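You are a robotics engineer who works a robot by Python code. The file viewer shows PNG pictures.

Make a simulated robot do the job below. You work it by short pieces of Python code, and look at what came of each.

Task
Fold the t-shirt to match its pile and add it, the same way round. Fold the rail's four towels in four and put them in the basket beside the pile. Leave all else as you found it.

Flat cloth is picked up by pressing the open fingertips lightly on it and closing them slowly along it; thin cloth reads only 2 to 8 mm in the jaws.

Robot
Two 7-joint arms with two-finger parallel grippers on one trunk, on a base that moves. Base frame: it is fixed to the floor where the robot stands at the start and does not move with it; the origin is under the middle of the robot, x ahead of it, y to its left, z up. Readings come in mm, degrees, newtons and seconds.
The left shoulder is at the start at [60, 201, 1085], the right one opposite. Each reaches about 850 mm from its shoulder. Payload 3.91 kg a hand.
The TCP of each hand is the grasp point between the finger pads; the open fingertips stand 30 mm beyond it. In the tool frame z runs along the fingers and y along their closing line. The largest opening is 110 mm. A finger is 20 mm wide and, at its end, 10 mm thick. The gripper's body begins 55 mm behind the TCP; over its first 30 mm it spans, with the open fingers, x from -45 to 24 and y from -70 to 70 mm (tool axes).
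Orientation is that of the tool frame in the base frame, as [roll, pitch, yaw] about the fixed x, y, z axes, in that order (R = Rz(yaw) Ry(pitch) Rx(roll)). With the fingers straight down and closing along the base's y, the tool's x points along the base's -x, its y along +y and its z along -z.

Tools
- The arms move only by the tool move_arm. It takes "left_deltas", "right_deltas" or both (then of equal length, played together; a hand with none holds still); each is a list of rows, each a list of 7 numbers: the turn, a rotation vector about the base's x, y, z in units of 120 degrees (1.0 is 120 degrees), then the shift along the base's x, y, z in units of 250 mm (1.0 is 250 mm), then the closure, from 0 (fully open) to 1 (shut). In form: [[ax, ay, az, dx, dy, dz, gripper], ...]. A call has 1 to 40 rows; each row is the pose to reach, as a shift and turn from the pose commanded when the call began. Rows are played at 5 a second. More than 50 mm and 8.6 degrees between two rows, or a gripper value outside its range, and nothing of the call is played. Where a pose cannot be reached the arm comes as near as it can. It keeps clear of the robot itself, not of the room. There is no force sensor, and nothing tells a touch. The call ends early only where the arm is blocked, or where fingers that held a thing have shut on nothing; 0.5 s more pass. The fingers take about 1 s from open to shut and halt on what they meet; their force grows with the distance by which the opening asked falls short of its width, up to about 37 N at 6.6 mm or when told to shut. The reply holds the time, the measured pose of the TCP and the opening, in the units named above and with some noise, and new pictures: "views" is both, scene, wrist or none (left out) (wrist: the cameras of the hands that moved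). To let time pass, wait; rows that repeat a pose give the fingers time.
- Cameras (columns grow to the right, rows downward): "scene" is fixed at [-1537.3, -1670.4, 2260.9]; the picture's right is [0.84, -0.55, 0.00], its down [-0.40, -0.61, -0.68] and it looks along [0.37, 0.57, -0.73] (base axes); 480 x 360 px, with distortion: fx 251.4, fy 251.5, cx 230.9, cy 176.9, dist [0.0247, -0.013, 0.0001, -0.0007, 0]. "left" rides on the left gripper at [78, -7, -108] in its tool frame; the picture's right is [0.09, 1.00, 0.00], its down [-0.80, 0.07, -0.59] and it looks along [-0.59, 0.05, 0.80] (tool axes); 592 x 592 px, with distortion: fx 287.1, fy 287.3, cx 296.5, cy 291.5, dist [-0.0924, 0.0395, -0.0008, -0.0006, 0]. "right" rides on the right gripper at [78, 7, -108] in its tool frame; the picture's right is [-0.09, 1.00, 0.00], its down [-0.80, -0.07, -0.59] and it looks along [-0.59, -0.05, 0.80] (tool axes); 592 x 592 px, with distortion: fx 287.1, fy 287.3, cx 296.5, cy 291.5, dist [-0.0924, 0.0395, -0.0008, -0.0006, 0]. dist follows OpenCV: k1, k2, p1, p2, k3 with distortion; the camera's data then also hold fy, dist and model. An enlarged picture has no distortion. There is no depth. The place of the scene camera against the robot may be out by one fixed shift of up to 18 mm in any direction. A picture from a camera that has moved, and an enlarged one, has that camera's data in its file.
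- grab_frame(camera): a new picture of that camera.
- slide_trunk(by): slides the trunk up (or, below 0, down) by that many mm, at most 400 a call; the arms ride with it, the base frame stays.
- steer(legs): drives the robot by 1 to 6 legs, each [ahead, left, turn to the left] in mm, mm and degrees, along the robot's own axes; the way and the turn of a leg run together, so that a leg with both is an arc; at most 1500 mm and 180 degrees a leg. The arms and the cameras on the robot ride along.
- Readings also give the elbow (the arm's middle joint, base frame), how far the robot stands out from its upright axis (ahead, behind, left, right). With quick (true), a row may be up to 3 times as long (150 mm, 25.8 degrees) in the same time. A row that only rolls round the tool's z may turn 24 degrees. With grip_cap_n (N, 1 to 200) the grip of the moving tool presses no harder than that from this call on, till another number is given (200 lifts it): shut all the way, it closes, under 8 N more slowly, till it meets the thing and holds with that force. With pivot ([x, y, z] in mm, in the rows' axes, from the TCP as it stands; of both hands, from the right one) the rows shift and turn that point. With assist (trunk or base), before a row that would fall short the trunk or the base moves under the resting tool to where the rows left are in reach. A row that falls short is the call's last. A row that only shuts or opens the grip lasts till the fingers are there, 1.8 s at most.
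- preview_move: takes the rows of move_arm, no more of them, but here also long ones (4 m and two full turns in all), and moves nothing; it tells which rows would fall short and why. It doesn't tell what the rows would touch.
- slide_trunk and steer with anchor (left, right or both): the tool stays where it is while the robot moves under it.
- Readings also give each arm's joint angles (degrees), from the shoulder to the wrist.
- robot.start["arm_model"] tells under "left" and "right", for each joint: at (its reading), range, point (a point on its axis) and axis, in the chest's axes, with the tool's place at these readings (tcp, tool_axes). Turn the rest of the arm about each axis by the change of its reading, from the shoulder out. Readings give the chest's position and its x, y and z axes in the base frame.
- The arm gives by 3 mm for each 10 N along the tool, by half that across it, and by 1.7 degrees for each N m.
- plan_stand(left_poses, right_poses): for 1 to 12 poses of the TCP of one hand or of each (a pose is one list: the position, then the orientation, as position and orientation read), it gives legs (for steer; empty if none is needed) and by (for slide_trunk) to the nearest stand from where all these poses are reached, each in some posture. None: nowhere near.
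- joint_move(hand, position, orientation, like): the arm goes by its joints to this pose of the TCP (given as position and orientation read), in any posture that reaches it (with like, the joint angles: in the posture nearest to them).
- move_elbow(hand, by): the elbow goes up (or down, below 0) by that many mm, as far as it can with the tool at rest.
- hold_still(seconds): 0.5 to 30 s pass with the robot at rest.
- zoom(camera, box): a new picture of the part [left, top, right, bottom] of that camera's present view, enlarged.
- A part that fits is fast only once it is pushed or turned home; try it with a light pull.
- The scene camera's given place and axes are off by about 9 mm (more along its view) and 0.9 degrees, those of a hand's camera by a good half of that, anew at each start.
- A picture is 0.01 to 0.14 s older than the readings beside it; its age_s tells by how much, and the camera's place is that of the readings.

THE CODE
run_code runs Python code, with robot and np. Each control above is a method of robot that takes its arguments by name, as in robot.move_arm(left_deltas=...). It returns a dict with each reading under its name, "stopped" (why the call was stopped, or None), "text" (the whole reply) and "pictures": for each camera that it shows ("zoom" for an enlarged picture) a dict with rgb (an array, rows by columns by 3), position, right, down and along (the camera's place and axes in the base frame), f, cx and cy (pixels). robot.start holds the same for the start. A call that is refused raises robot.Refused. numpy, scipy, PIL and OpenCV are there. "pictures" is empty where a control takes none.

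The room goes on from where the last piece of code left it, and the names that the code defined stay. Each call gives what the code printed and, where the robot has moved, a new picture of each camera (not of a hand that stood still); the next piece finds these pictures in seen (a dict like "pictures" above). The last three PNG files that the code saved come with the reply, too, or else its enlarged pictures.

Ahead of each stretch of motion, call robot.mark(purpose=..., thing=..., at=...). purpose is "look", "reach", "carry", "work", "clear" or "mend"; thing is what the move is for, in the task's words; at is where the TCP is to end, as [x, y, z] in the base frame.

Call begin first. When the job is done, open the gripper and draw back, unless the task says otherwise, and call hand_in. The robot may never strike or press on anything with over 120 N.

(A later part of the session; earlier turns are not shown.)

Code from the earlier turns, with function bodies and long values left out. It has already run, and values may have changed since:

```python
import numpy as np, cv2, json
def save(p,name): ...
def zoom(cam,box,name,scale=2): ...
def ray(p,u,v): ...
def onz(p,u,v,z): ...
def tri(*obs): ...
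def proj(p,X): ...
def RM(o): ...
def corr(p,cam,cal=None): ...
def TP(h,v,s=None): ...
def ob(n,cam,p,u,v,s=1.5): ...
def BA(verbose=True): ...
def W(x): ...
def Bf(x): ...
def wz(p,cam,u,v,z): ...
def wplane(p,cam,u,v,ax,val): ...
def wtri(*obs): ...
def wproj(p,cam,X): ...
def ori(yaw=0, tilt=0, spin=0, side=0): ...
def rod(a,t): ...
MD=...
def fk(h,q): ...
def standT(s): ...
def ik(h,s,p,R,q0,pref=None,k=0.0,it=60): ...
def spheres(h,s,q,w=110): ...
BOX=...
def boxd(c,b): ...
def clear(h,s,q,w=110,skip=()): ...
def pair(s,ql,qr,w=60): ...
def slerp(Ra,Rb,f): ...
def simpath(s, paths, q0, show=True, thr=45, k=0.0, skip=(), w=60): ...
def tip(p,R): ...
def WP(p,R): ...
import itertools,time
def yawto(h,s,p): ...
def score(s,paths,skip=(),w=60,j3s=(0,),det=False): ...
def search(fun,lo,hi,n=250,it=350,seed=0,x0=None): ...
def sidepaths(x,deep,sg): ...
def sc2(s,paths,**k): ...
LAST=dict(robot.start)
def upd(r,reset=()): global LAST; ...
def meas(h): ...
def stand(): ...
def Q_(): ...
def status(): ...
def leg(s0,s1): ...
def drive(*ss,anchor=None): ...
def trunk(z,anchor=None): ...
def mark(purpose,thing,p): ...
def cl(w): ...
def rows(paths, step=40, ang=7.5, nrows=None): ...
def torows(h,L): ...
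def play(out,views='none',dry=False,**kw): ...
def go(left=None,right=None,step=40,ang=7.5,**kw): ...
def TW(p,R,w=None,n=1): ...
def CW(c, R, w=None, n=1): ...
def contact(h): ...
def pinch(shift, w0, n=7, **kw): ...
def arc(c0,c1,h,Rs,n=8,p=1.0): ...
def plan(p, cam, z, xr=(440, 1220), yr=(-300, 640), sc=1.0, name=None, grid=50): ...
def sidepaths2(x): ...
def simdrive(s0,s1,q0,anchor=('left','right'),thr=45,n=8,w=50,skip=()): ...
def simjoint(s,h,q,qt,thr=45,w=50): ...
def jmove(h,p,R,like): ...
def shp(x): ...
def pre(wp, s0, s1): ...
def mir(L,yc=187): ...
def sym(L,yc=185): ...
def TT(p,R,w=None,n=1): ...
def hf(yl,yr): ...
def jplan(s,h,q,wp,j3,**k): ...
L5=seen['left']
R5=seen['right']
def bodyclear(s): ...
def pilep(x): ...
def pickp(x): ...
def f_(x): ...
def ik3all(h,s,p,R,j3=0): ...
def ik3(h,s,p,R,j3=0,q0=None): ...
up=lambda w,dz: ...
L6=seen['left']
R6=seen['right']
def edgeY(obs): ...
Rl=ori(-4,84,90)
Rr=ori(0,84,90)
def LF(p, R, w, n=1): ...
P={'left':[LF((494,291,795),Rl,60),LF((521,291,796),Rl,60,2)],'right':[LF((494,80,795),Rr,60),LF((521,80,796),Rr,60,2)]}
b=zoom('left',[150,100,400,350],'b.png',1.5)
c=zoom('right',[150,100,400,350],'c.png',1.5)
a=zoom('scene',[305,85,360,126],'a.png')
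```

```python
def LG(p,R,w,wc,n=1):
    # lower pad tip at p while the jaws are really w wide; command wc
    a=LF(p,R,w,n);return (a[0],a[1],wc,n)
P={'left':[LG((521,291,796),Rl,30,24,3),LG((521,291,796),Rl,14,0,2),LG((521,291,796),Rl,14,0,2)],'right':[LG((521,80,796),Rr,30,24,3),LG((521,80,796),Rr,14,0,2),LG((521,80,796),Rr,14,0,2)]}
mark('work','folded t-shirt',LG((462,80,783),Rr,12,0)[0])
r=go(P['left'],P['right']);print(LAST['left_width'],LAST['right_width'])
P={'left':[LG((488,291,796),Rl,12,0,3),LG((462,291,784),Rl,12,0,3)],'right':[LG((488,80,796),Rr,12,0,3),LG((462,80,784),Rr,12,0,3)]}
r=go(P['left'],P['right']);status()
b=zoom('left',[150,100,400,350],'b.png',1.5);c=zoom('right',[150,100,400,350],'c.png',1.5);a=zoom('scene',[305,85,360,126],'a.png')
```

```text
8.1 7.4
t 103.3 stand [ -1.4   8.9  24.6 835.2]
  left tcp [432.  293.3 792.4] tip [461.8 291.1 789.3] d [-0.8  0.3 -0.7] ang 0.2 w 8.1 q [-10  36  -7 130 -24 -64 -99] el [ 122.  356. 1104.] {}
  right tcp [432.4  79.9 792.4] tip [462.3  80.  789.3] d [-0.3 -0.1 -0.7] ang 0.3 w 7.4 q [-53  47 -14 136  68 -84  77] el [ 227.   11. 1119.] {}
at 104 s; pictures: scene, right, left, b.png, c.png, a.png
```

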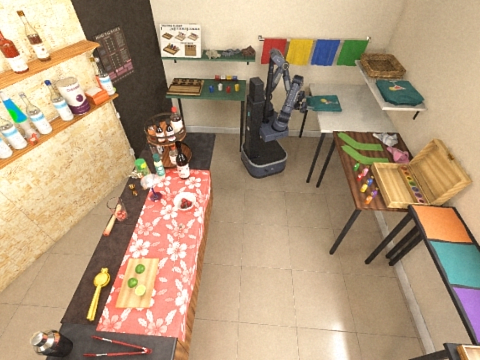

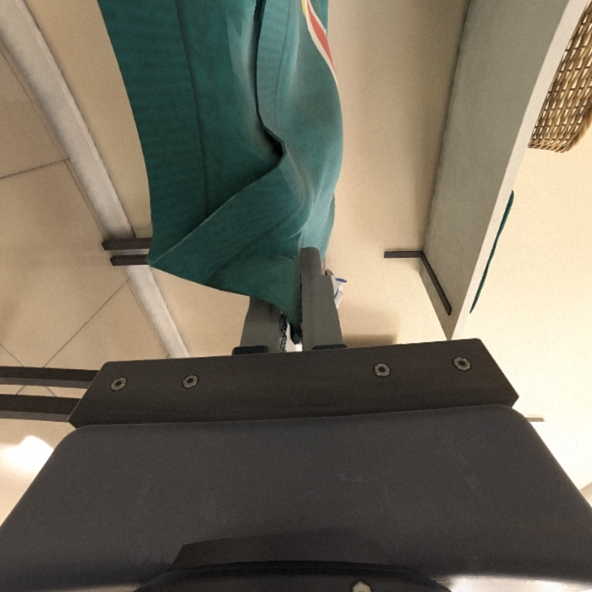

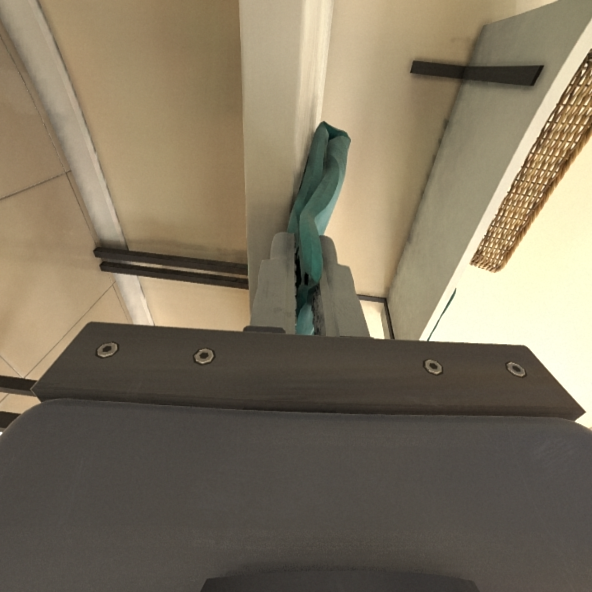

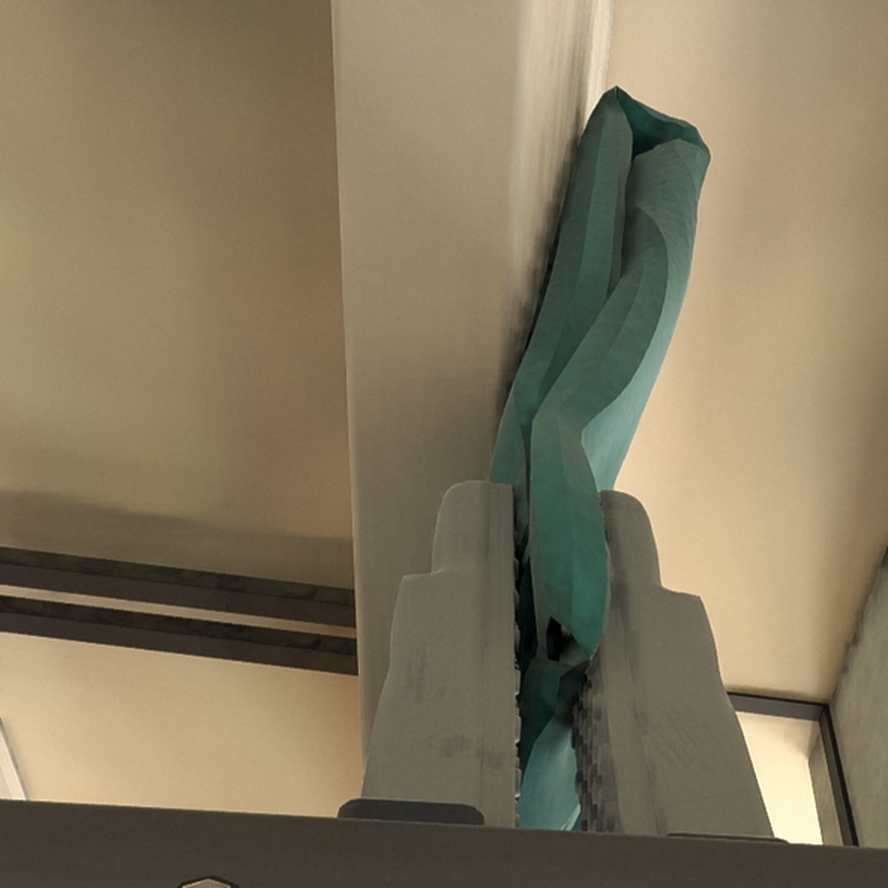

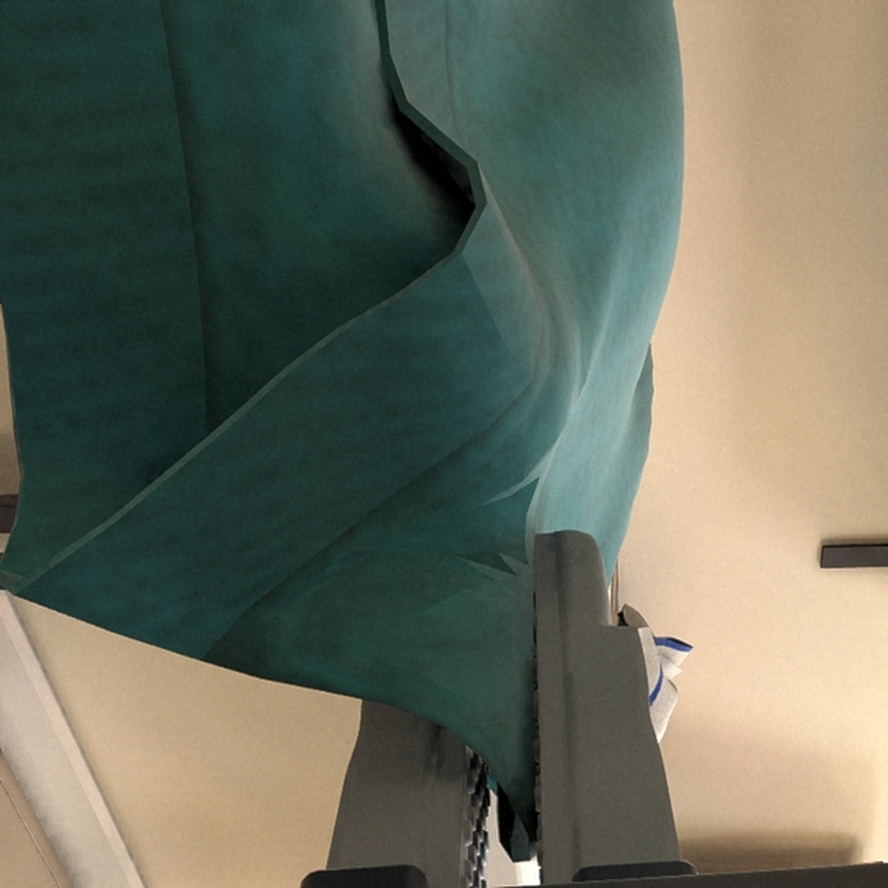

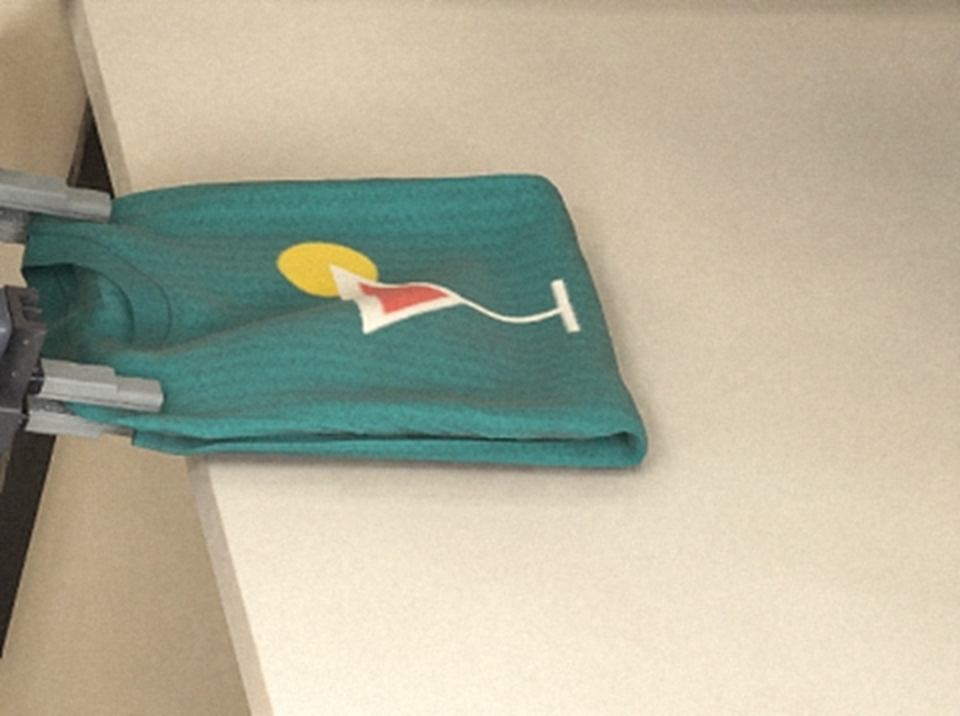

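```python
def HP(cx,cy,z,ang,yl,yr,t,sp=211):
    # both fingertips: centre, direction angle of the packet's hang (-u), hand yaws
    v=np.array([-np.sin(np.radians(ang)),np.cos(np.radians(ang)),0])*sp/2;c=np.array([cx,cy,z],float)
    return TW(c+v,ori(yl,t,90)),TW(c-v,ori(yr,t,90))
def two(L): return {'left':[a for a,b in L],'right':[b for a,b in L]}
s=stand()
LIFT=two([HP(480,185.5,835,0,-4,0,82),HP(570,185.5,950,0,-3,2,76),HP(660,185.5,1060,0,-2,4,72),HP(680,185.5,1120,5,4,10,74)])
q=simpath(s,LIFT,Q_(),thr=40,w=10)
sh=(*s[:3],1145);q=simdrive(s,sh,q,anchor=(),w=10)
SP=(457,-570,58,1145)
hold=HP(950,-190,1500,82,66,74,90)
TURN=two([(pre(hold[0],sh,SP),pre(hold[1],sh,SP))])
q=simpath(sh,TURN,q,thr=40,w=10)
WAY=[sh,(110,-380,35,1145),(300,-620,52,1145),SP]
for a_,b_ in zip(WAY,WAY[1:]): q=simdrive(a_,b_,q,anchor=(),w=10)
DR=two([HP(1033,-40,1490,90,72,80,94),HP(1033,-40,1450,90,72,80,92),HP(1033,-130,1360,90,73,80,78),HP(1033,-230,1270,90,74,80,66),HP(1033,-314,1195,90,75,80,60)])
q=simpath(SP,DR,q,thr=40,w=10)
```

```text
0 l [450 293 839] q [-13  28  -6 126 -22 -49 -96] el [  80  343 1128]  {} 
0 r [450  80 839] q [-53  35 -15 134  68 -78  64] el [ 221  -54 1148]  {} 
1 l [541 293 957] q [-22  24  -4  99 -16 -12 -93] el [  62  321 1143]  {} 
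1 r [541  79 957] q [-47  16 -19 115  73 -57  27] el [ 213 -164 1164]  {} 
2 l [ 631  292 1069] q [-25  36  -1  61 -14  20 -93] el [ 125  304 1122]  {} 
2 r [ 632   78 1069] q [-40  17 -20  86  98 -44 -11] el [ 226 -163 1161]  {} 
3 l [ 642  289 1128] q [-34  40 -10  48 -18  28 -83] el [ 140  270 1121]  {} 
3 r [ 661   75 1128] q [-34  17 -17  74 110 -38 -31] el [ 235 -166 1158]  {} 
drive l [-34  40 -10  48 -18  28 -83] tcp [ 642.  289. 1438.] el [ 140.  270. 1431.] {}
drive r [-34  17 -17  74 110 -38 -31] tcp [ 661.   75. 1438.] el [ 235. -166. 1468.] {}
  pair (72, 'flange', 'cam') body (57, 'base-leg', (-282, 240), 0) err 0.0
0 l [ 515  108 1500] q [-91  53 -68  61 -44  44 -20] el [  43   47 1428]  {} 
0 r [ 676  -35 1500] q [  67   22   88   73  159  -21 -112] el [ 272 -328 1398]  {} 
drive l [-91  53 -68  61 -44  44 -20] tcp [ 600. -189. 1500.] el [ 146. -335. 1428.] {'self': (41, 'fore')}
drive r [  67   22   88   73  159  -21 -112] tcp [ 784. -300. 1500.] el [ 440. -662. 1398.] {}
  pair (68, 'body', 'cam') body (110, 'base-leg', (-282, 240), 0) err 0.0
drive l [-91  53 -68  61 -44  44 -20] tcp [ 713. -294. 1500.] el [ 322. -566. 1428.] {'self': (41, 'fore')}
drive r [  67   22   88   73  159  -21 -112] tcp [ 921. -347. 1500.] el [ 698. -793. 1398.] {}
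  pair (68, 'body', 'cam') body (95, 'chest-brown', '', 0) err 0.0
drive l [-91  53 -68  61 -44  44 -20] tcp [ 833. -203. 1500.] el [ 473. -514. 1428.] {'self': (41, 'fore')}
drive r [  67   22   88   73  159  -21 -112] tcp [1046. -234. 1500.] el [ 871. -700. 1398.] {}
  pair (68, 'body', 'cam') body (37, 'chest-bottles', '', 0) err 0.0
0 l [ 918  -68 1488] q [-52  72 -58   9 -35  55 -30] el [ 592 -355 1333]  {} 
0 r [1133  -69 1488] q [  14   53   74   14  147  -40 -136] el [ 909 -473 1312] ERR 7 {'wallX': (31, 'body')} 
1 l [ 918  -69 1449] q [-59  70 -61  27 -38  48 -22] el [ 586 -391 1349]  {} 
1 r [1133  -70 1449] q [  20   54   74   22  148  -37 -134] el [ 926 -490 1300]  {'wallX': (26, 'body')} 
2 l [ 919 -158 1366] q [-72  69 -57  42 -34  56 -19] el [ 571 -458 1363]  {} 
2 r [1133 -159 1366] q [  46   44   74   54  150  -35 -124] el [ 950 -615 1316]  {'wallX': (25, 'body')} 
3 l [ 920 -256 1282] q [-80  71 -51  48 -27  65 -14] el [ 564 -505 1357]  {} 
3 r [1134 -257 1282] q [  67   40   79   71  154  -39 -127] el [ 937 -703 1322]  {'wallX': (22, 'body')} 
4 l [ 921 -339 1210] q [-86  76 -47  49 -23  70  -7] el [ 565 -542 1335]  {'pile': (19, 'body')} 
4 r [1134 -340 1210] q [  85   41   85   83  156  -40 -134] el [ 920 -767 1308]  {'wallX': (20, 'body'), 'pile': (20, 'body')}
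at 104 s; pictures: none, as the robot has not moved
```

```python
def fast(s,h,path,q,sub=5):
    Rs,ts=standT(s);em=0;mg=1e9
    for wp in path:
        x,Rx,_,_=fk(h,q);p0=Rs@x+ts;Ra=Rs@Rx
        for f in np.linspace(0,1,sub+1)[1:]:
            q,e=ik(h,s,p0+(wp[0]-p0)*f,slerp(Ra,wp[1],f),q,it=20);em=max(em,e)
            mg=min(mg,(q-MD[h]['rng'][:,0]).min(),(MD[h]['rng'][:,1]-q).min())
    return q,em,mg
DR=two([HP(1033,-45,1478,90,64,76,94),HP(1033,-130,1365,90,68,76,78),HP(1033,-230,1270,90,70,76,66),HP(1033,-314,1195,90,72,76,60)])
hold=HP(950,-190,1490,82,58,70,92)
res=[]
for t1 in (70,80,90,100):
  for t2 in (80,90,100):
    for f in (0.,.5):
      out={}
      for i,h in enumerate(('left','right')):
        q=Q_()[h];L=[HP(480,185.5,835,0,-4,0,82)[i],HP(570,185.5,950,0,-3,2,(82+t1)/2)[i],HP(670,185.5,1110,5,4,10,t1)[i]]
        q,e1,m1=fast(s,h,L,q,4)
        e_=pre(hold[i],sh,SP);a0=L[-1][0]+[0,0,310];mid=(a0+(e_[0]-a0)*f*.8+(e_[0]-a0)*.1,ori(22+10*i,t2,90))
        q,e2,m2=fast(sh,h,[mid,e_],q,5);qm=q.copy()
        q,e3,m3=fast(SP,h,DR[h],q,3);out[h]=(round(max(e1,e2,e3)),round(min(m1,m2,m3)),np.round(q).astype(int))
      print(t1,t2,f,out)
```

```text
70 80 0.0 {'left': (0, 23, array([-91,  79, -62,  54,  -7,  64, -15])), 'right': (0, 3, array([  86,   37,   82,   86,  159,  -34, -132]))}
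70 80 0.5 {'left': (0, 23, array([-90,  78, -58,  54, -11,  64, -13])), 'right': (0, 1, array([  86,   37,   81,   86,  160,  -34, -132]))}
70 90 0.0 {'left': (0, 23, array([-93,  83, -70,  54,   3,  64, -20])), 'right': (0, 17, array([78, 25, 61, 86, 13, 33, 24]))}
70 90 0.5 {'left': (0, 23, array([-92,  81, -65,  54,  -4,  64, -17])), 'right': (0, 17, array([  86,   50,   97,   86,  130,  -42, -113]))}
70 100 0.0 {'left': (0, 23, array([-94,  86, -78,  54,  12,  64, -24])), 'right': (40, 1, array([-12,  29, -68,  86, -98, -64, 167]))}
70 100 0.5 {'left': (0, 23, array([-93,  84, -72,  54,   6,  64, -21])), 'right': (43, 2, array([-11,  28, -68,  86, -99, -64, 167]))}
80 80 0.0 {'left': (0, 23, array([-94,  86, -77,  54,  12,  64, -24])), 'right': (0, 1, array([  86,   36,   81,   86,  160,  -34, -133]))}
80 80 0.5 {'left': (0, 23, array([-94,  86, -76,  54,  10,  64, -23])), 'right': (0, 1, array([  86,   37,   81,   86,  160,  -34, -132]))}
80 90 0.0 {'left': (0, 23, array([-94,  90, -86,  54,  22,  65, -29])), 'right': (0, 17, array([83, 31, 72, 86, -4, 32, 36]))}
80 90 0.5 {'left': (0, 23, array([-94,  89, -83,  54,  18,  65, -27])), 'right': (0, 17, array([  7,  19, -37,  86,  66,  51,  -9]))}
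80 100 0.0 {'left': (0, 23, array([-94,  95, -95,  54,  33,  68, -33])), 'right': (43, 2, array([-11,  28, -67,  86, -99, -63, 167]))}
80 100 0.5 {'left': (0, 23, array([-94,  93, -91,  54,  28,  66, -31])), 'right': (42, 1, array([-11,  29, -68,  86, -98, -64, 167]))}
90 80 0.0 {'left': (0, 23, array([-94,  94, -95,  54,  33,  67, -33])), 'right': (0, 2, array([  86,   37,   82,   86,  159,  -34, -132]))}
90 80 0.5 {'left': (0, 23, array([-94,  95, -96,  54,  34,  68, -34])), 'right': (0, 3, array([  86,   37,   82,   86,  159,  -34, -132]))}
90 90 0.0 {'left': (0, 20, array([ -94,   98, -103,   54,   42,   70,  -37])), 'right': (0, 17, array([ 86,  38,  83,  86, -24,  34,  50]))}
90 90 0.5 {'left': (0, 20, array([ -94,   98, -103,   54,   42,   70,  -37])), 'right': (0, 17, array([75, 23, 55, 86, 19, 34, 19]))}
90 100 0.0 {'left': (0, 13, array([ -91,  105, -119,   54,   58,   76,  -42])), 'right': (47, 3, array([ -11,   28,  -66,   86, -100,  -63,  167]))}
90 100 0.5 {'left': (0, 14, array([ -92,  104, -115,   54,   55,   74,  -41])), 'right': (44, 2, array([-11,  28, -68,  86, -99, -64, 167]))}
100 80 0.0 {'left': (0, 16, array([ -92,  102, -112,   54,   51,   73,  -40])), 'right': (0, 17, array([-12,  30, -70,  86,  83,  65, -13]))}
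100 80 0.5 {'left': (0, 14, array([ -92,  104, -115,   54,   55,   75,  -41])), 'right': (0, 17, array([-12,  30, -71,  86,  83,  65, -13]))}
100 90 0.0 {'left': (0, 13, array([ -91,  105, -119,   54,   58,   76,  -42])), 'right': (0, 17, array([ 86,  46,  93,  86, -42,  39,  62]))}
100 90 0.5 {'left': (41, 1, array([ -62,   67,   15,   54,   99,  -87, -171])), 'right': (0, 17, array([ 86,  37,  81,  86, -20,  34,  48]))}
100 100 0.0 {'left': (50, 1, array([ -60,   68,   21,   54,   95,  -89, -171])), 'right': (35, 4, array([  -8,   25,  -61,   86, -103,  -60,  168]))}
100 100 0.5 {'left': (49, 1, array([ -57,   69,   27,   54,   89,  -92, -171])), 'right': (45, 2, array([-11,  28, -68,  86, -99, -64, 167]))}
at 104 s; pictures: none, as the robot has not moved
```

```python
L1_=[HP(480,185.5,835,0,-4,0,82),HP(560,185.5,900,0,-3,2,84)]
q1={h:fast(s,h,[w[i] for w in L1_],Q_()[h],4)[0] for i,h in enumerate(('left','right'))};print(q1)
hold=HP(950,-190,1490,82,58,70,88);E_=[pre(hold[i],sh,SP) for i in (0,1)];print([e[0] for e in E_])
def mk(x): return [HP(x[0],x[1],1230,x[2],x[3],x[4],x[5]),HP(x[6],x[7],x[8],x[9],x[10],x[11],x[12])]
def ev(x,det=False):
    tot=0;o={}
    for i,h in enumerate(('left','right')):
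        wv=[]
        for dy in (-4,4):
            y=np.array(x);y[[3,4,10,11]]+=dy
            q,e,m=fast(sh,h,[w[i] for w in mk(y)]+[E_[i]],q1[h],4);q2,e2,m2=fast(SP,h,DR[h],q,1)
            wv.append(-e-e2-max(0,abs(q[2]+10)-15)-max(0,abs(q2[2]+10)-30)-max(0,abs(q2[6])-70)*.5);o[h,dy]=np.round(q2).astype(int)
        tot+=min(wv)
    for a_,ang in ((x[3],x[2]),(x[4],x[2]),(x[10],x[9]),(x[11],x[9])): tot-=max(0,abs(a_-ang)-22)*2
    return (tot,o) if det else (tot,)
t0=time.time()
pop=search(ev,[520,60,10,0,10,65,560,0,1300,20,5,20,50],[680,220,45,40,50,95,700,200,1480,55,45,55,75],n=40,it=90,x0=[580,150,25,15,32,84,640,80,1400,35,20,35,60])
for f,x in pop[:2]:print(np.round(x),ev(x,True))
print(time.time()-t0)
```

```text
{'left': array([-18.2,  29.9,  -4.1, 108.7, -17.3, -35. , -94.5]), 'right': array([-46.4,  25.8, -20.9, 124.1,  57.3, -65.9,  51. ])}
[array([ 513.,  112., 1491.]), array([ 674.4,  -32.9, 1491. ])]
[ 663.  158.   24.    1.   35.   67.  629.  145. 1458.   33.   35.   21.   75.] (np.float64(-156.3798704676653), {('left', -4): array([-94,  88, -82,  54,  18,  65, -27]), ('left', 4): array([-94,  96, -99,  54,  37,  69, -35]), ('right', -4): array([  2,  20, -44,  86,  69,  53, -10]), ('right', 4): array([49, 17, 18, 86, 44, 40,  3])})
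[ 666.  183.   29.   15.   31.   66.  687.   61. 1378.   43.   39.   55.   51.] (np.float64(-203.01187617974017), {('left', -4): array([-94,  96, -98,  54,  37,  68, -35]), ('left', 4): array([ -93,  101, -109,   54,   48,   72,  -39]), ('right', -4): array([  5,  19, -40,  86,  67,  52,  -9]), ('right', 4): array([56, 18, 28, 86, 40, 38,  5])})
12.629905462265015
at 104 s; pictures: none, as the robot has not moved
```

```python
mark('carry','folded t-shirt',(1133,-340,1210))
L1_=two([HP(480,185.5,835,0,-4,0,82),HP(590,185.5,920,0,-3,2,82)])
q=simpath(stand(),L1_,Q_(),thr=30,w=10)
r=go(L1_['left'],L1_['right'],step=25);print(LAST['left_width'],LAST['right_width'])
r=trunk(1145);status()
a=zoom('scene',[290,40,390,115],'a.png')
```

```text
0 l [450 293 839] q [-13  28  -6 126 -22 -49 -96] el [  80  343 1128]  {} 
0 r [450  80 839] q [-53  35 -15 134  68 -78  64] el [ 221  -54 1148]  {} 
1 l [560 293 924] q [-20  31  -4 101 -17 -26 -93] el [ 100  325 1127]  {} 
1 r [560  79 924] q [-44  24 -22 118  59 -59  44] el [ 231 -125 1159]  {} 
8.1 7.4
t 111.0 stand [  -1.4    8.9   24.6 1144.5]
  left tcp [ 561.   292.3 1232.6] tip [ 590.6  290.6 1228.4] d [0. 0. 0.] ang 0.0 w 8.1 q [-20  31  -4 101 -17 -26 -94] el [  99.  327. 1437.] {}
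  right tcp [ 561.4   78.4 1232.7] tip [ 591.1   79.5 1228.6] d [0. 0. 0.] ang 0.0 w 7.4 q [-45  23 -23 119  58 -59  44] el [ 229. -126. 1469.] {}
at 111 s; pictures: scene, right, left, a.png
```

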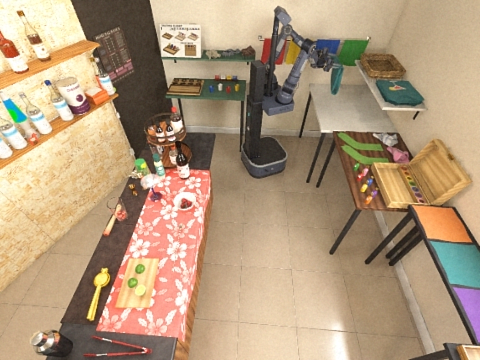

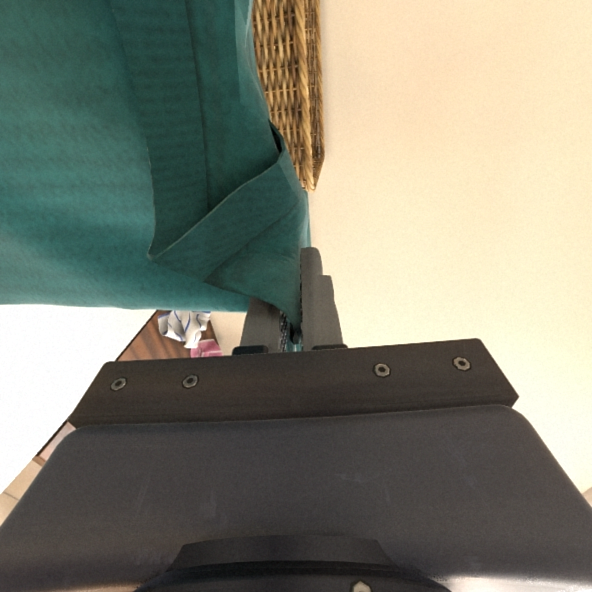

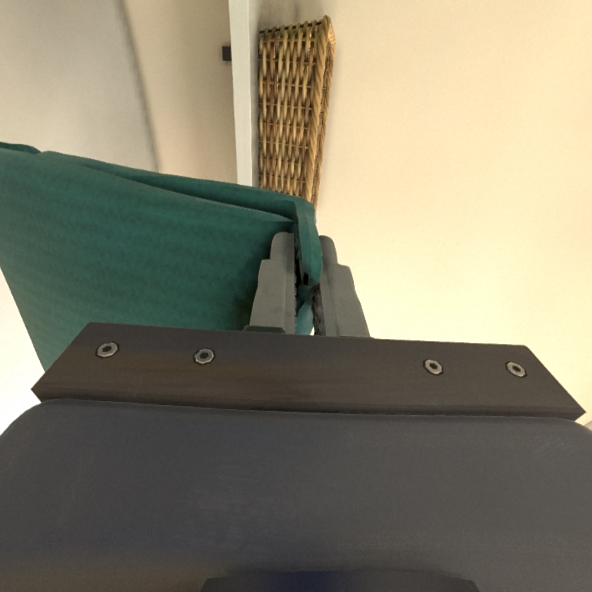

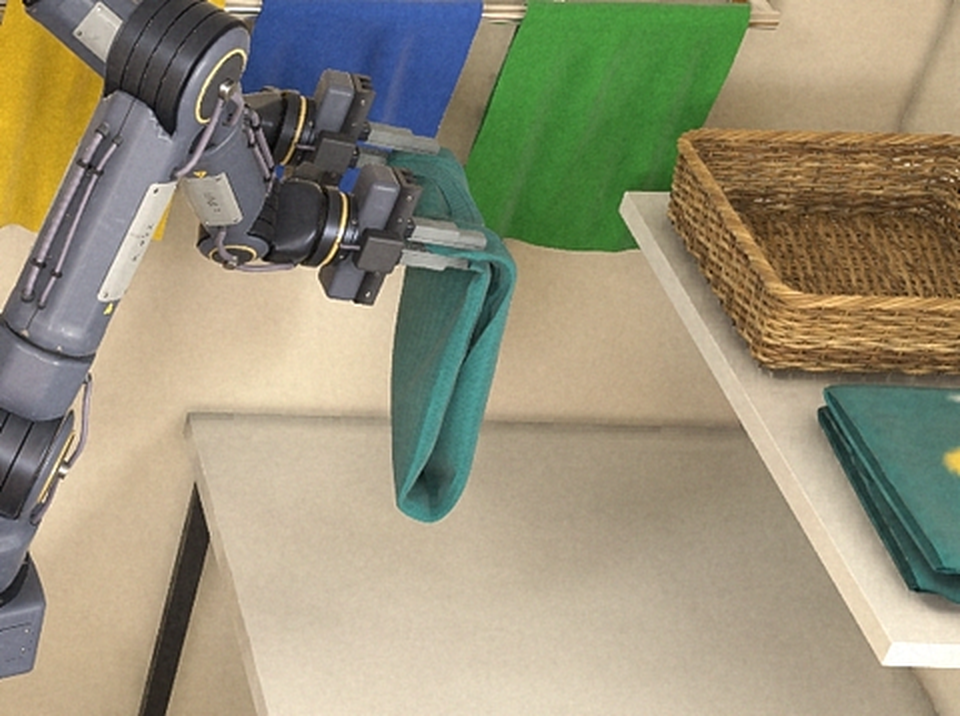

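```python
print('bottom',wplane(a,'scene',428,521,1,50))
sh=stand()
hold=HP(950,-190,1495,82,58,70,88);E_=[pre(hold[i],sh,SP) for i in (0,1)]
T_=two([HP(655,158,1235,24,3,35,68),HP(635,140,1455,35,33,24,75),E_])
q=simpath(sh,T_,Q_(),thr=40,w=10)
WAY=[sh,(110,-380,35,1145),(300,-620,52,1145),SP]
for a_,b_ in zip(WAY,WAY[1:]): q=simdrive(a_,b_,q,anchor=(),w=10)
q=simpath(SP,DR,q,thr=40,w=10)
go(T_['left'],T_['right'],dry=True);
```

```text
bottom [614.8  50.  967.5]
0 l [ 584  253 1246] q [ -48   37  -30   89   11   -2 -102] el [ 110  231 1451]  {} 
0 r [ 675   46 1246] q [14 18 14 97 -3  0 67] el [ 282 -229 1439]  {} 
1 l [ 550  211 1463] q [-80  63 -97  58  22  43 -65] el [ 108   31 1390]  {} 
1 r [ 669   42 1463] q [-44  14 -40  73 -19  23  98] el [ 213 -180 1472]  {} (34, 'body', 'cam')
2 l [ 513  112 1496] q [ -95   68 -101   67   22   31  -63] el [  48  -21 1372]  {'self': (17, 'fore')} 
2 r [ 674  -33 1496] q [-2  6 -8 74 46 23 25] el [ 213 -240 1461]  {} (39, 'body', 'cam')
drive l [ -95   68 -101   67   22   31  -63] tcp [ 597. -186. 1496.] el [ 163. -400. 1372.] {'self': (17, 'fore')}
drive r [-2  6 -8 74 46 23 25] tcp [ 782. -299. 1496.] el [ 365. -586. 1462.] {}
  pair (74, 'body', 'cam') body (110, 'base-leg', (-282, 240), 0) err 0.0
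drive l [ -95   68 -101   67   22   31  -63] tcp [ 709. -292. 1496.] el [ 357. -624. 1372.] {'self': (17, 'fore')}
drive r [-2  6 -8 74 46 23 25] tcp [ 919. -346. 1496.] el [ 604. -742. 1462.] {}
  pair (74, 'body', 'cam') body (95, 'chest-brown', '', 0) err 0.0
drive l [ -95   68 -101   67   22   31  -63] tcp [ 830. -201. 1496.] el [ 514. -568. 1372.] {'self': (17, 'fore')}
drive r [-2  6 -8 74 46 23 25] tcp [1044. -233. 1496.] el [ 772. -660. 1462.] {}
  pair (74, 'body', 'cam') body (37, 'chest-bottles', '', 0) err 0.0
0 l [ 914  -72 1476] q [ -64   77 -105   36   24   34  -46] el [ 607 -427 1318]  {} 
0 r [1131  -74 1476] q [ 4 45 -8 24 55 35 26] el [ 867 -477 1366]  {'wallX': (34, 'body')} 
1 l [ 917 -157 1371] q [ -78   83 -100   48   25   47  -46] el [ 603 -508 1299]  {} 
1 r [1131 -158 1371] q [ 9 28 -8 57 55 36 16] el [ 849 -559 1417]  {'wallX': (32, 'body')} 
2 l [ 918 -256 1282] q [-88  88 -96  53  28  59 -40] el [ 589 -568 1274]  {'self': (28, 'fore')} 
2 r [1132 -257 1282] q [ 16  20 -11  75  53  41   8] el [ 834 -608 1434]  {'wallX': (28, 'body')} (0, 'fore', 'upper')
3 l [ 919 -339 1210] q [-94  93 -93  54  30  67 -32] el [ 577 -606 1242]  {'self': (-11, 'fore'), 'pile': (19, 'body')} 
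3 r [1132 -339 1210] q [ 25  16 -13  86  57  45  -4] el [ 830 -633 1437]  {'wallX': (25, 'body'), 'pile': (19, 'body')} (-43, 'fore', 'upper')
14 rows: every row is in reach
at 111 s; pictures: scene
```

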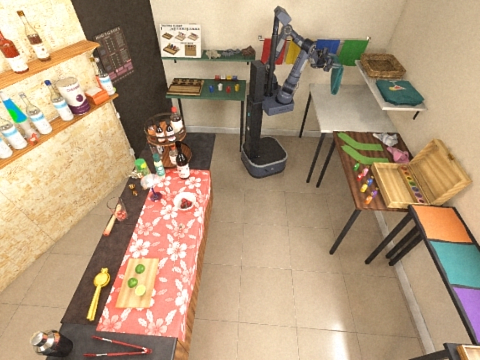

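```python
res=[]
for ya,ta,yb,tb in itertools.product((-10,0),(60,68,76),(0,10,20),(60,75)):
    L=[HP(655,158,1235,24,ya,35,ta)[0],HP(635,140,1455,35,yb,24,tb)[0],E_[0]]
    q,e,m=fast(sh,'left',L,Q_()['left'],5);q2,e2,m2=fast(SP,'left',DR['left'],q,2)
    res.append((abs(q2[2]),ya,ta,yb,tb,np.round(q).astype(int),np.round(q2).astype(int),round(max(e,e2))))
res.sort(key=lambda r:r[0])
for r_ in res[:14]:print(r_[1:])
```

```text
(-10, 60, 0, 60, array([-75,  35, -27,  67, -79,  51, -10]), array([-75,  67, -15,  54, -56,  75,   4]), 0)
(-10, 68, 0, 60, array([-77,  36, -30,  67, -78,  50, -10]), array([-76,  67, -17,  54, -54,  74,   4]), 0)
(-10, 60, 10, 60, array([-79,  37, -34,  67, -75,  48, -10]), array([-77,  68, -20,  54, -51,  73,   3]), 0)
(-10, 76, 0, 60, array([-81,  38, -39,  67, -72,  46, -11]), array([-79,  68, -24,  54, -47,  72,   2]), 0)
(-10, 60, 20, 60, array([-82,  38, -40,  67, -71,  46, -12]), array([-79,  68, -25,  54, -47,  71,   1]), 0)
(-10, 60, 0, 75, array([-82,  38, -41,  67, -70,  46, -12]), array([-79,  68, -25,  54, -46,  71,   1]), 0)
(-10, 68, 10, 60, array([-84,  39, -45,  67, -67,  44, -12]), array([-81,  69, -28,  54, -43,  70,   0]), 0)
(-10, 60, 10, 75, array([-86,  41, -50,  67, -63,  42, -14]), array([-82,  70, -32,  54, -39,  69,  -1]), 0)
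(-10, 68, 0, 75, array([-87,  41, -52,  67, -62,  41, -14]), array([-83,  70, -34,  54, -38,  69,  -2]), 0)
(-10, 60, 20, 75, array([-89,  43, -56,  67, -57,  39, -16]), array([-84,  71, -37,  54, -34,  68,  -3]), 0)
(-10, 68, 20, 60, array([-89,  43, -57,  67, -56,  39, -17]), array([-84,  71, -38,  54, -33,  68,  -4]), 0)
(-10, 76, 10, 60, array([-92,  48, -67,  67, -44,  35, -22]), array([-87,  74, -47,  54, -23,  66,  -8]), 0)
(-10, 76, 0, 75, array([-93,  49, -70,  67, -40,  34, -25]), array([-88,  75, -51,  54, -20,  65,  -9]), 0)
(-10, 68, 10, 75, array([-93,  49, -71,  67, -39,  34, -25]), array([-88,  75, -51,  54, -20,  65,  -9]), 0)
at 111 s; pictures: none, as the robot has not moved
```

```python
T_=two([(HP(655,158,1235,15,-10,35,62)[0],HP(655,158,1235,15,-10,35,68)[1]),(HP(635,140,1440,26,4,24,62)[0],HP(635,140,1440,26,4,24,74)[1]),E_])
q=simpath(sh,T_,Q_(),thr=40,w=10)
q=simpath(SP,DR,q,thr=40,w=10)
```

```text
0 l [ 602  265 1249] q [-13  36  14  78 -25  15 -93] el [ 123  345 1416]  {} 
0 r [ 660   40 1246] q [ 15  15  15 100  -6  -1  70] el [ 269 -235 1444]  {} 
1 l [ 562  233 1454] q [-39  30  -1  54 -32  48 -72] el [  89  271 1456]  {} 
1 r [ 655   33 1448] q [-48  11 -43  78 -25  22 103] el [ 203 -196 1473]  {} 
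2 l [ 513  112 1496] q [-77  36 -30  67 -78  50 -10] el [  45  157 1468]  {} 
2 r [ 674  -33 1496] q [ -6   6 -13  74  48  23  24] el [ 212 -238 1462]  {} 
0 l [ 914  -72 1476] q [-56  58 -29  36 -74  44 -14] el [ 539 -362 1395]  {} 
0 r [1131  -74 1476] q [  3  45 -12  24  60  35  25] el [ 864 -474 1367]  {'wallX': (34, 'body')} 
1 l [ 917 -157 1371] q [-64  58 -25  48 -67  58 -10] el [ 535 -403 1403]  {} 
1 r [1131 -158 1371] q [  6  29 -13  57  58  37  15] el [ 844 -554 1418]  {'wallX': (32, 'body')} 
2 l [ 918 -256 1282] q [-71  61 -20  53 -59  68  -4] el [ 544 -440 1395]  {} 
2 r [1132 -257 1282] q [ 13  20 -16  75  56  42   7] el [ 830 -602 1435]  {'wallX': (28, 'body')} (26, 'wrist', 'fore')
3 l [ 919 -339 1210] q [-76  67 -16  54 -54  74   4] el [ 560 -475 1372]  {'pile': (19, 'body')} 
3 r [1132 -339 1210] q [ 21  17 -18  86  59  47  -5] el [ 828 -627 1438]  {'wallX': (25, 'body'), 'pile': (19, 'body')} (13, 'fore', 'upper')
at 111 s; pictures: none, as the robot has not moved
```

```python
r=go(T_['left'],T_['right'],step=35,ang=6);status()
a=zoom('scene',[290,15,390,90],'a.png')
q=Q_()
for a_,b_ in zip(WAY,WAY[1:]): q=simdrive(a_,b_,q,anchor=(),w=10)
q=simpath(SP,DR,q,thr=40,w=10)
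```

```text
t 116.5 stand [  -1.4    8.9   24.6 1145.4]
  left tcp [ 512.3  112.  1496.3] tip [ 539.5  124.5 1495.3] d [-0.7 -0.   0.8] ang 0.2 w 8.1 q [-77  35 -29  68 -79  51  -9] el [  44.  161. 1470.] {}
  right tcp [ 673.3  -33.6 1496.7] tip [ 697.4  -15.7 1495.7] d [-1.2 -0.7  1.2] ang 0.1 w 7.0 q [-4  5 -9 75 46 22 25] el [ 209. -241. 1463.] {}
drive l [-77  35 -29  68 -79  51  -9] tcp [ 593. -186. 1498.] el [ 126. -223. 1470.] {}
drive r [-4  5 -9 75 46 22 25] tcp [ 778. -300. 1499.] el [ 361. -588. 1462.] {}
  pair (74, 'body', 'cam') body (110, 'base-leg', (-282, 240), 0) err 0.0
drive l [-77  35 -29  68 -79  51  -9] tcp [ 705. -294. 1498.] el [ 270. -465. 1470.] {}
drive r [-4  5 -9 75 46 22 25] tcp [ 915. -348. 1499.] el [ 601. -746. 1462.] {}
  pair (74, 'body', 'cam') body (95, 'chest-brown', '', 0) err 0.0
drive l [-77  35 -29  68 -79  51  -9] tcp [ 826. -203. 1498.] el [ 411. -420. 1470.] {}
drive r [-4  5 -9 75 46 22 25] tcp [1040. -235. 1499.] el [ 770. -663. 1462.] {}
  pair (74, 'body', 'cam') body (37, 'chest-bottles', '', 0) err 0.0
0 l [ 914  -72 1476] q [-55  58 -28  36 -75  44 -14] el [ 538 -361 1395]  {} 
0 r [1131  -74 1476] q [ 3 45 -9 24 57 35 26] el [ 866 -476 1366]  {'wallX': (34, 'body')} 
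1 l [ 917 -157 1371] q [-64  58 -24  48 -68  58 -10] el [ 535 -402 1403]  {} 
1 r [1131 -158 1371] q [  8  28 -10  57  56  37  16] el [ 847 -558 1417]  {'wallX': (32, 'body')} 
2 l [ 918 -256 1282] q [-70  61 -19  53 -60  69  -4] el [ 543 -438 1395]  {} 
2 r [1132 -257 1282] q [ 15  20 -12  75  54  42   8] el [ 833 -606 1434]  {'wallX': (28, 'body')} (29, 'wrist', 'fore')
3 l [ 919 -339 1210] q [-75  67 -16  54 -55  75   4] el [ 560 -473 1372]  {'pile': (19, 'body')} 
3 r [1132 -339 1210] q [ 24  16 -14  86  57  46  -5] el [ 830 -632 1437]  {'wallX': (25, 'body'), 'pile': (19, 'body')} (16, 'wrist', 'fore')
at 117 s; pictures: scene, right, left, a.png
```

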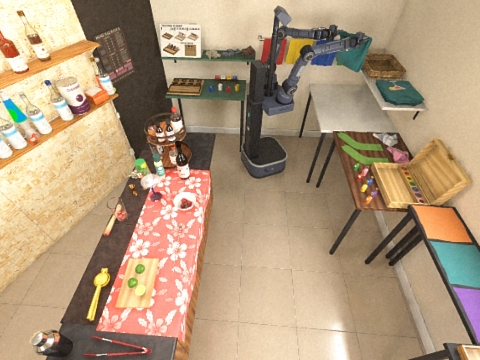

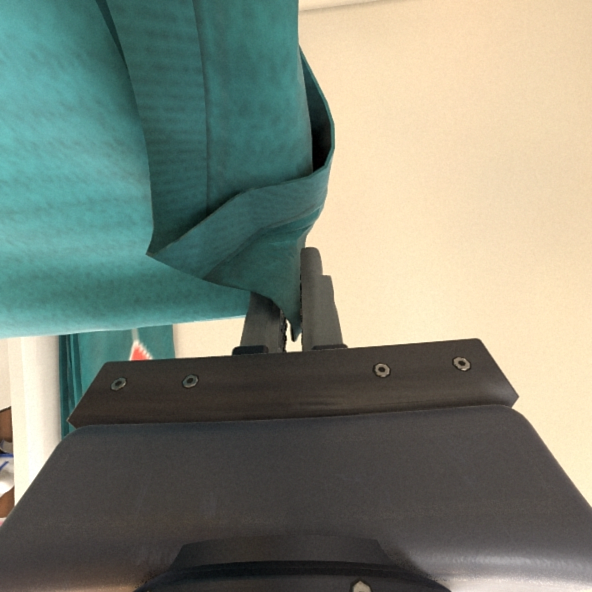

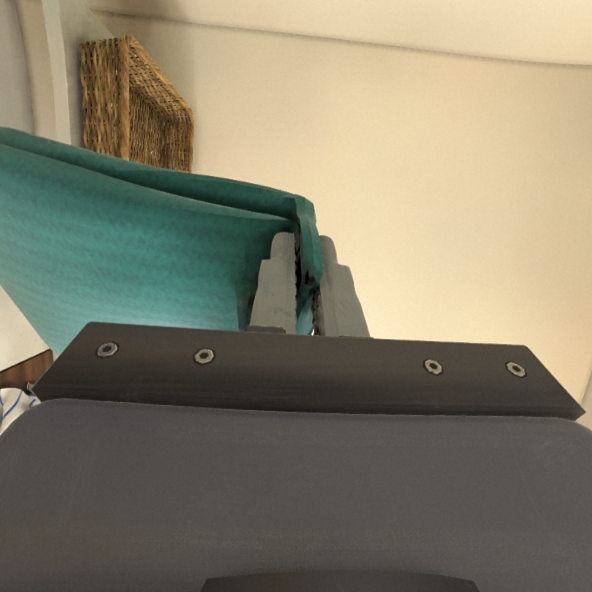

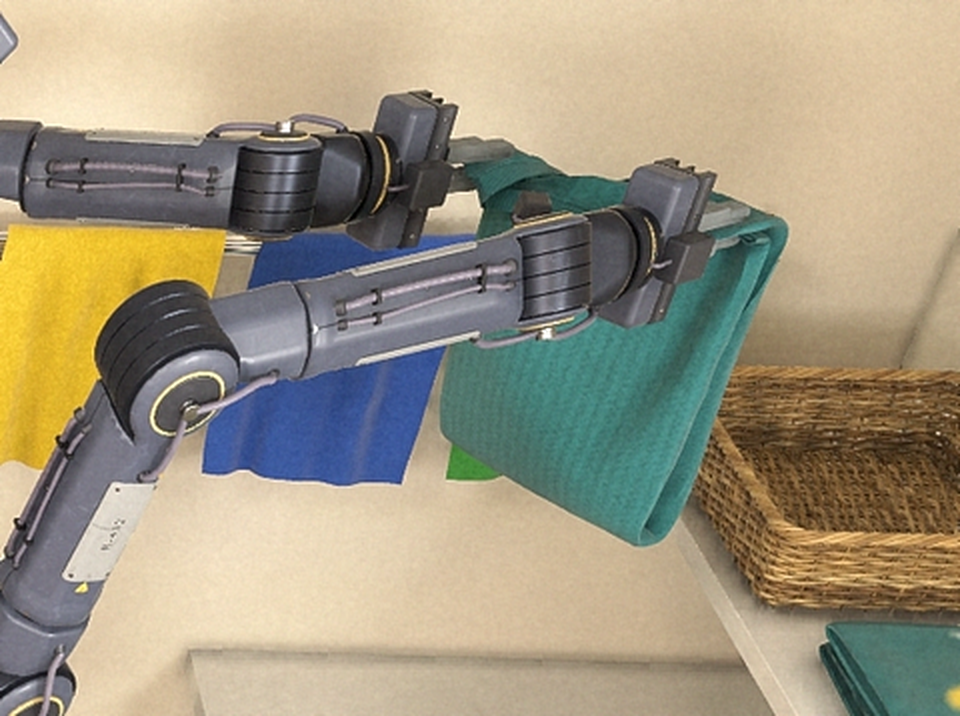

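```python
r=drive(*WAY[1:]);status()
a=zoom('scene',[345,25,445,125],'a.png')
```

```text
t 124.5 stand [ 458.1 -579.4   58.1 1145.4]
  left tcp [ 831.4 -208.7 1496.5] tip [ 847.3 -183.3 1495.5] d [0. 0. 0.] ang 0.0 w 7.8 q [-77  35 -29  68 -79  51  -9] el [ 413. -424. 1470.] {}
  right tcp [1046.  -241.8 1497.1] tip [1056.4 -213.6 1496.2] d [0. 0. 0.] ang 0.0 w 7.0 q [-4  5 -9 75 46 22 25] el [ 772. -669. 1463.] {}
at 125 s; pictures: scene, right, left, a.png
```

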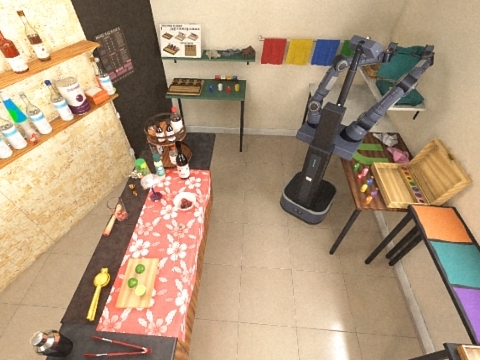

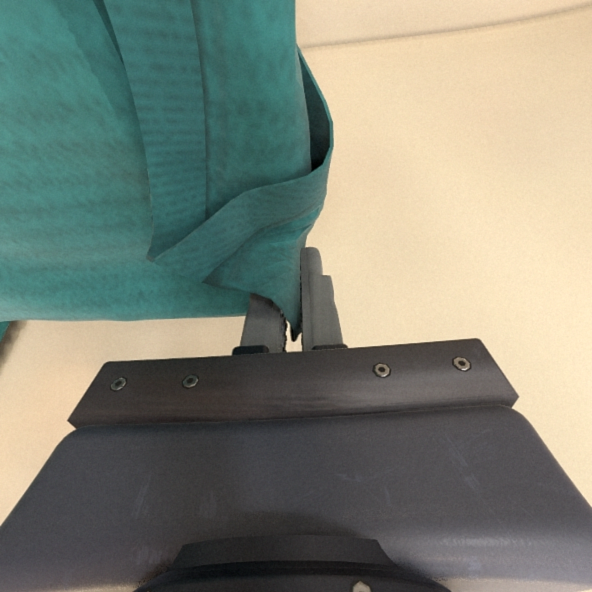

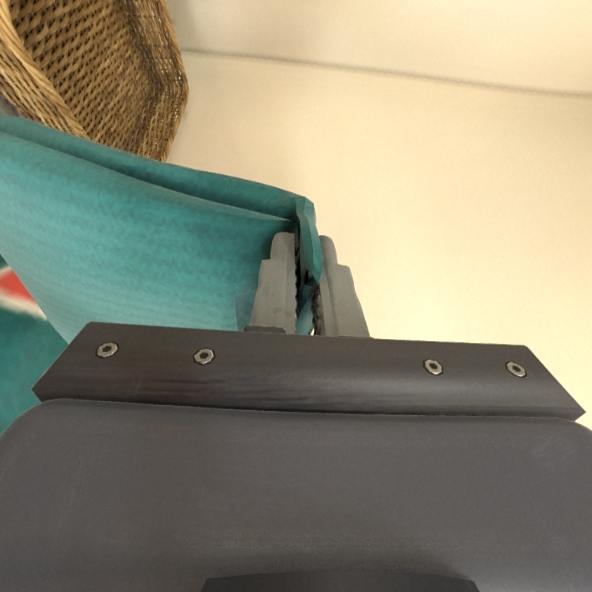

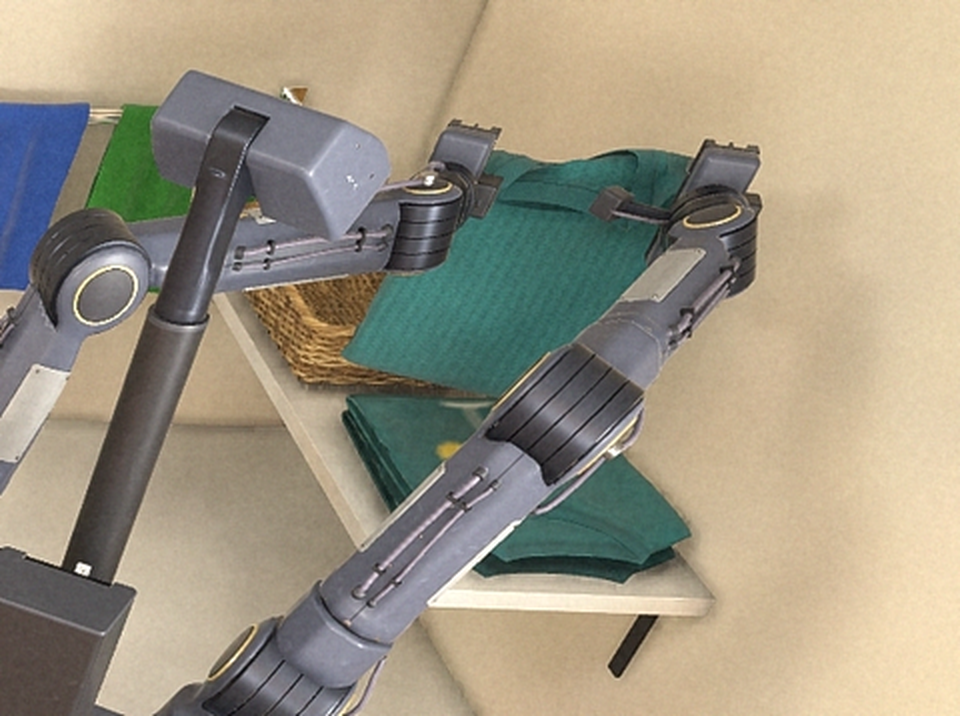

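```python
DR=two([HP(1033,-55,1470,90,62,74,92),HP(1033,-42,1428,90,64,75,90),HP(1033,-125,1348,90,67,75,76),HP(1033,-225,1262,90,70,75,60),HP(1033,-295,1212,90,71,75,52),HP(1033,-310,1185,90,71,75,50)])
q=simpath(stand(),DR,Q_(),thr=40,w=10)
go(DR['left'],DR['right'],step=30,dry=True);
```

```text
0 l [ 913  -81 1469] q [-56  56 -27  39 -74  42 -14] el [ 530 -369 1403]  {} 
0 r [1130  -84 1469] q [  2  43 -10  28  54  32  27] el [ 860 -491 1377]  {'wallX': (38, 'body')} 
1 l [ 914  -69 1428] q [-55  57 -29  43 -76  42  -8] el [ 537 -370 1398]  {} 
1 r [1131  -71 1428] q [ 4 44 -7 33 57 31 21] el [ 865 -490 1371]  {'wallX': (36, 'body')} 
2 l [ 916 -152 1355] q [-62  57 -23  50 -67  56 -10] el [ 534 -402 1405]  {} 
2 r [1131 -153 1355] q [  7  30 -10  57  53  34  18] el [ 849 -556 1414]  {'wallX': (33, 'body')} 
3 l [ 919 -249 1277] q [-67  61 -16  50 -56  69  -9] el [ 546 -428 1394]  {} 
3 r [1132 -250 1277] q [  9  22 -17  70  44  43  20] el [ 833 -596 1433]  {'wallX': (27, 'body')} (27, 'wrist', 'fore')
4 l [ 920 -317 1230] q [-70  64 -12  50 -50  75  -5] el [ 557 -448 1383]  {} 
4 r [1132 -318 1230] q [ 13  18 -20  78  40  47  16] el [ 826 -618 1439]  {'wallX': (23, 'body')} (11, 'wrist', 'fore')
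5 l [ 920 -332 1204] q [-70  65 -11  51 -49  74  -3] el [ 561 -453 1378]  {'pile': (23, 'fing')} 
5 r [1133 -332 1204] q [ 15  19 -20  81  41  46  13] el [ 830 -619 1438]  {'wallX': (22, 'body'), 'pile': (23, 'fing')} (11, 'wrist', 'fore')
22 rows: every row is in reach
at 127 s; pictures: scene
```

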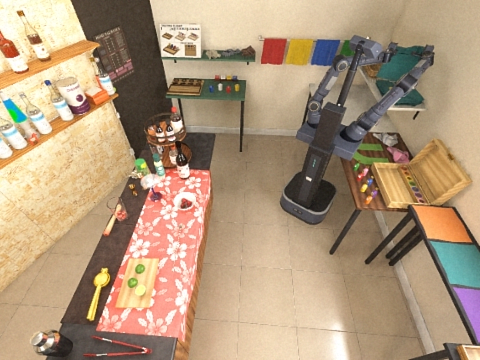

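```python
DR=two([HP(1033,-55,1470,90,62,74,92),HP(1033,-42,1428,90,63,75,90),HP(1033,-125,1348,90,65,75,76),HP(1033,-225,1262,90,66,75,60),HP(1033,-295,1212,90,66,75,52),HP(1033,-310,1185,90,66,75,50)])
r=go(DR['left'][:3],DR['right'][:3],step=28,ang=6);status()
a=zoom('scene',[355,45,435,115],'a.png')
```

```text
t 130.2 stand [ 458.1 -579.4   58.2 1145.4]
  left tcp [ 915.1 -152.1 1355. ] tip [ 927.4 -125.7 1347.7] d [-0.1 -0.7 -0.3] ang 0.1 w 7.8 q [-63  54 -24  55 -68  53  -8] el [ 523. -400. 1415.] {}
  right tcp [1130.7 -153.2 1354.5] tip [1138.3 -125.1 1347.3] d [-0.2 -0.1 -0.8] ang 0.3 w 7.0 q [ 8 29 -7 58 52 33 18] el [ 850. -562. 1416.] {'wallX': (41, 'body')}
at 130 s; pictures: scene, right, left, a.png
```

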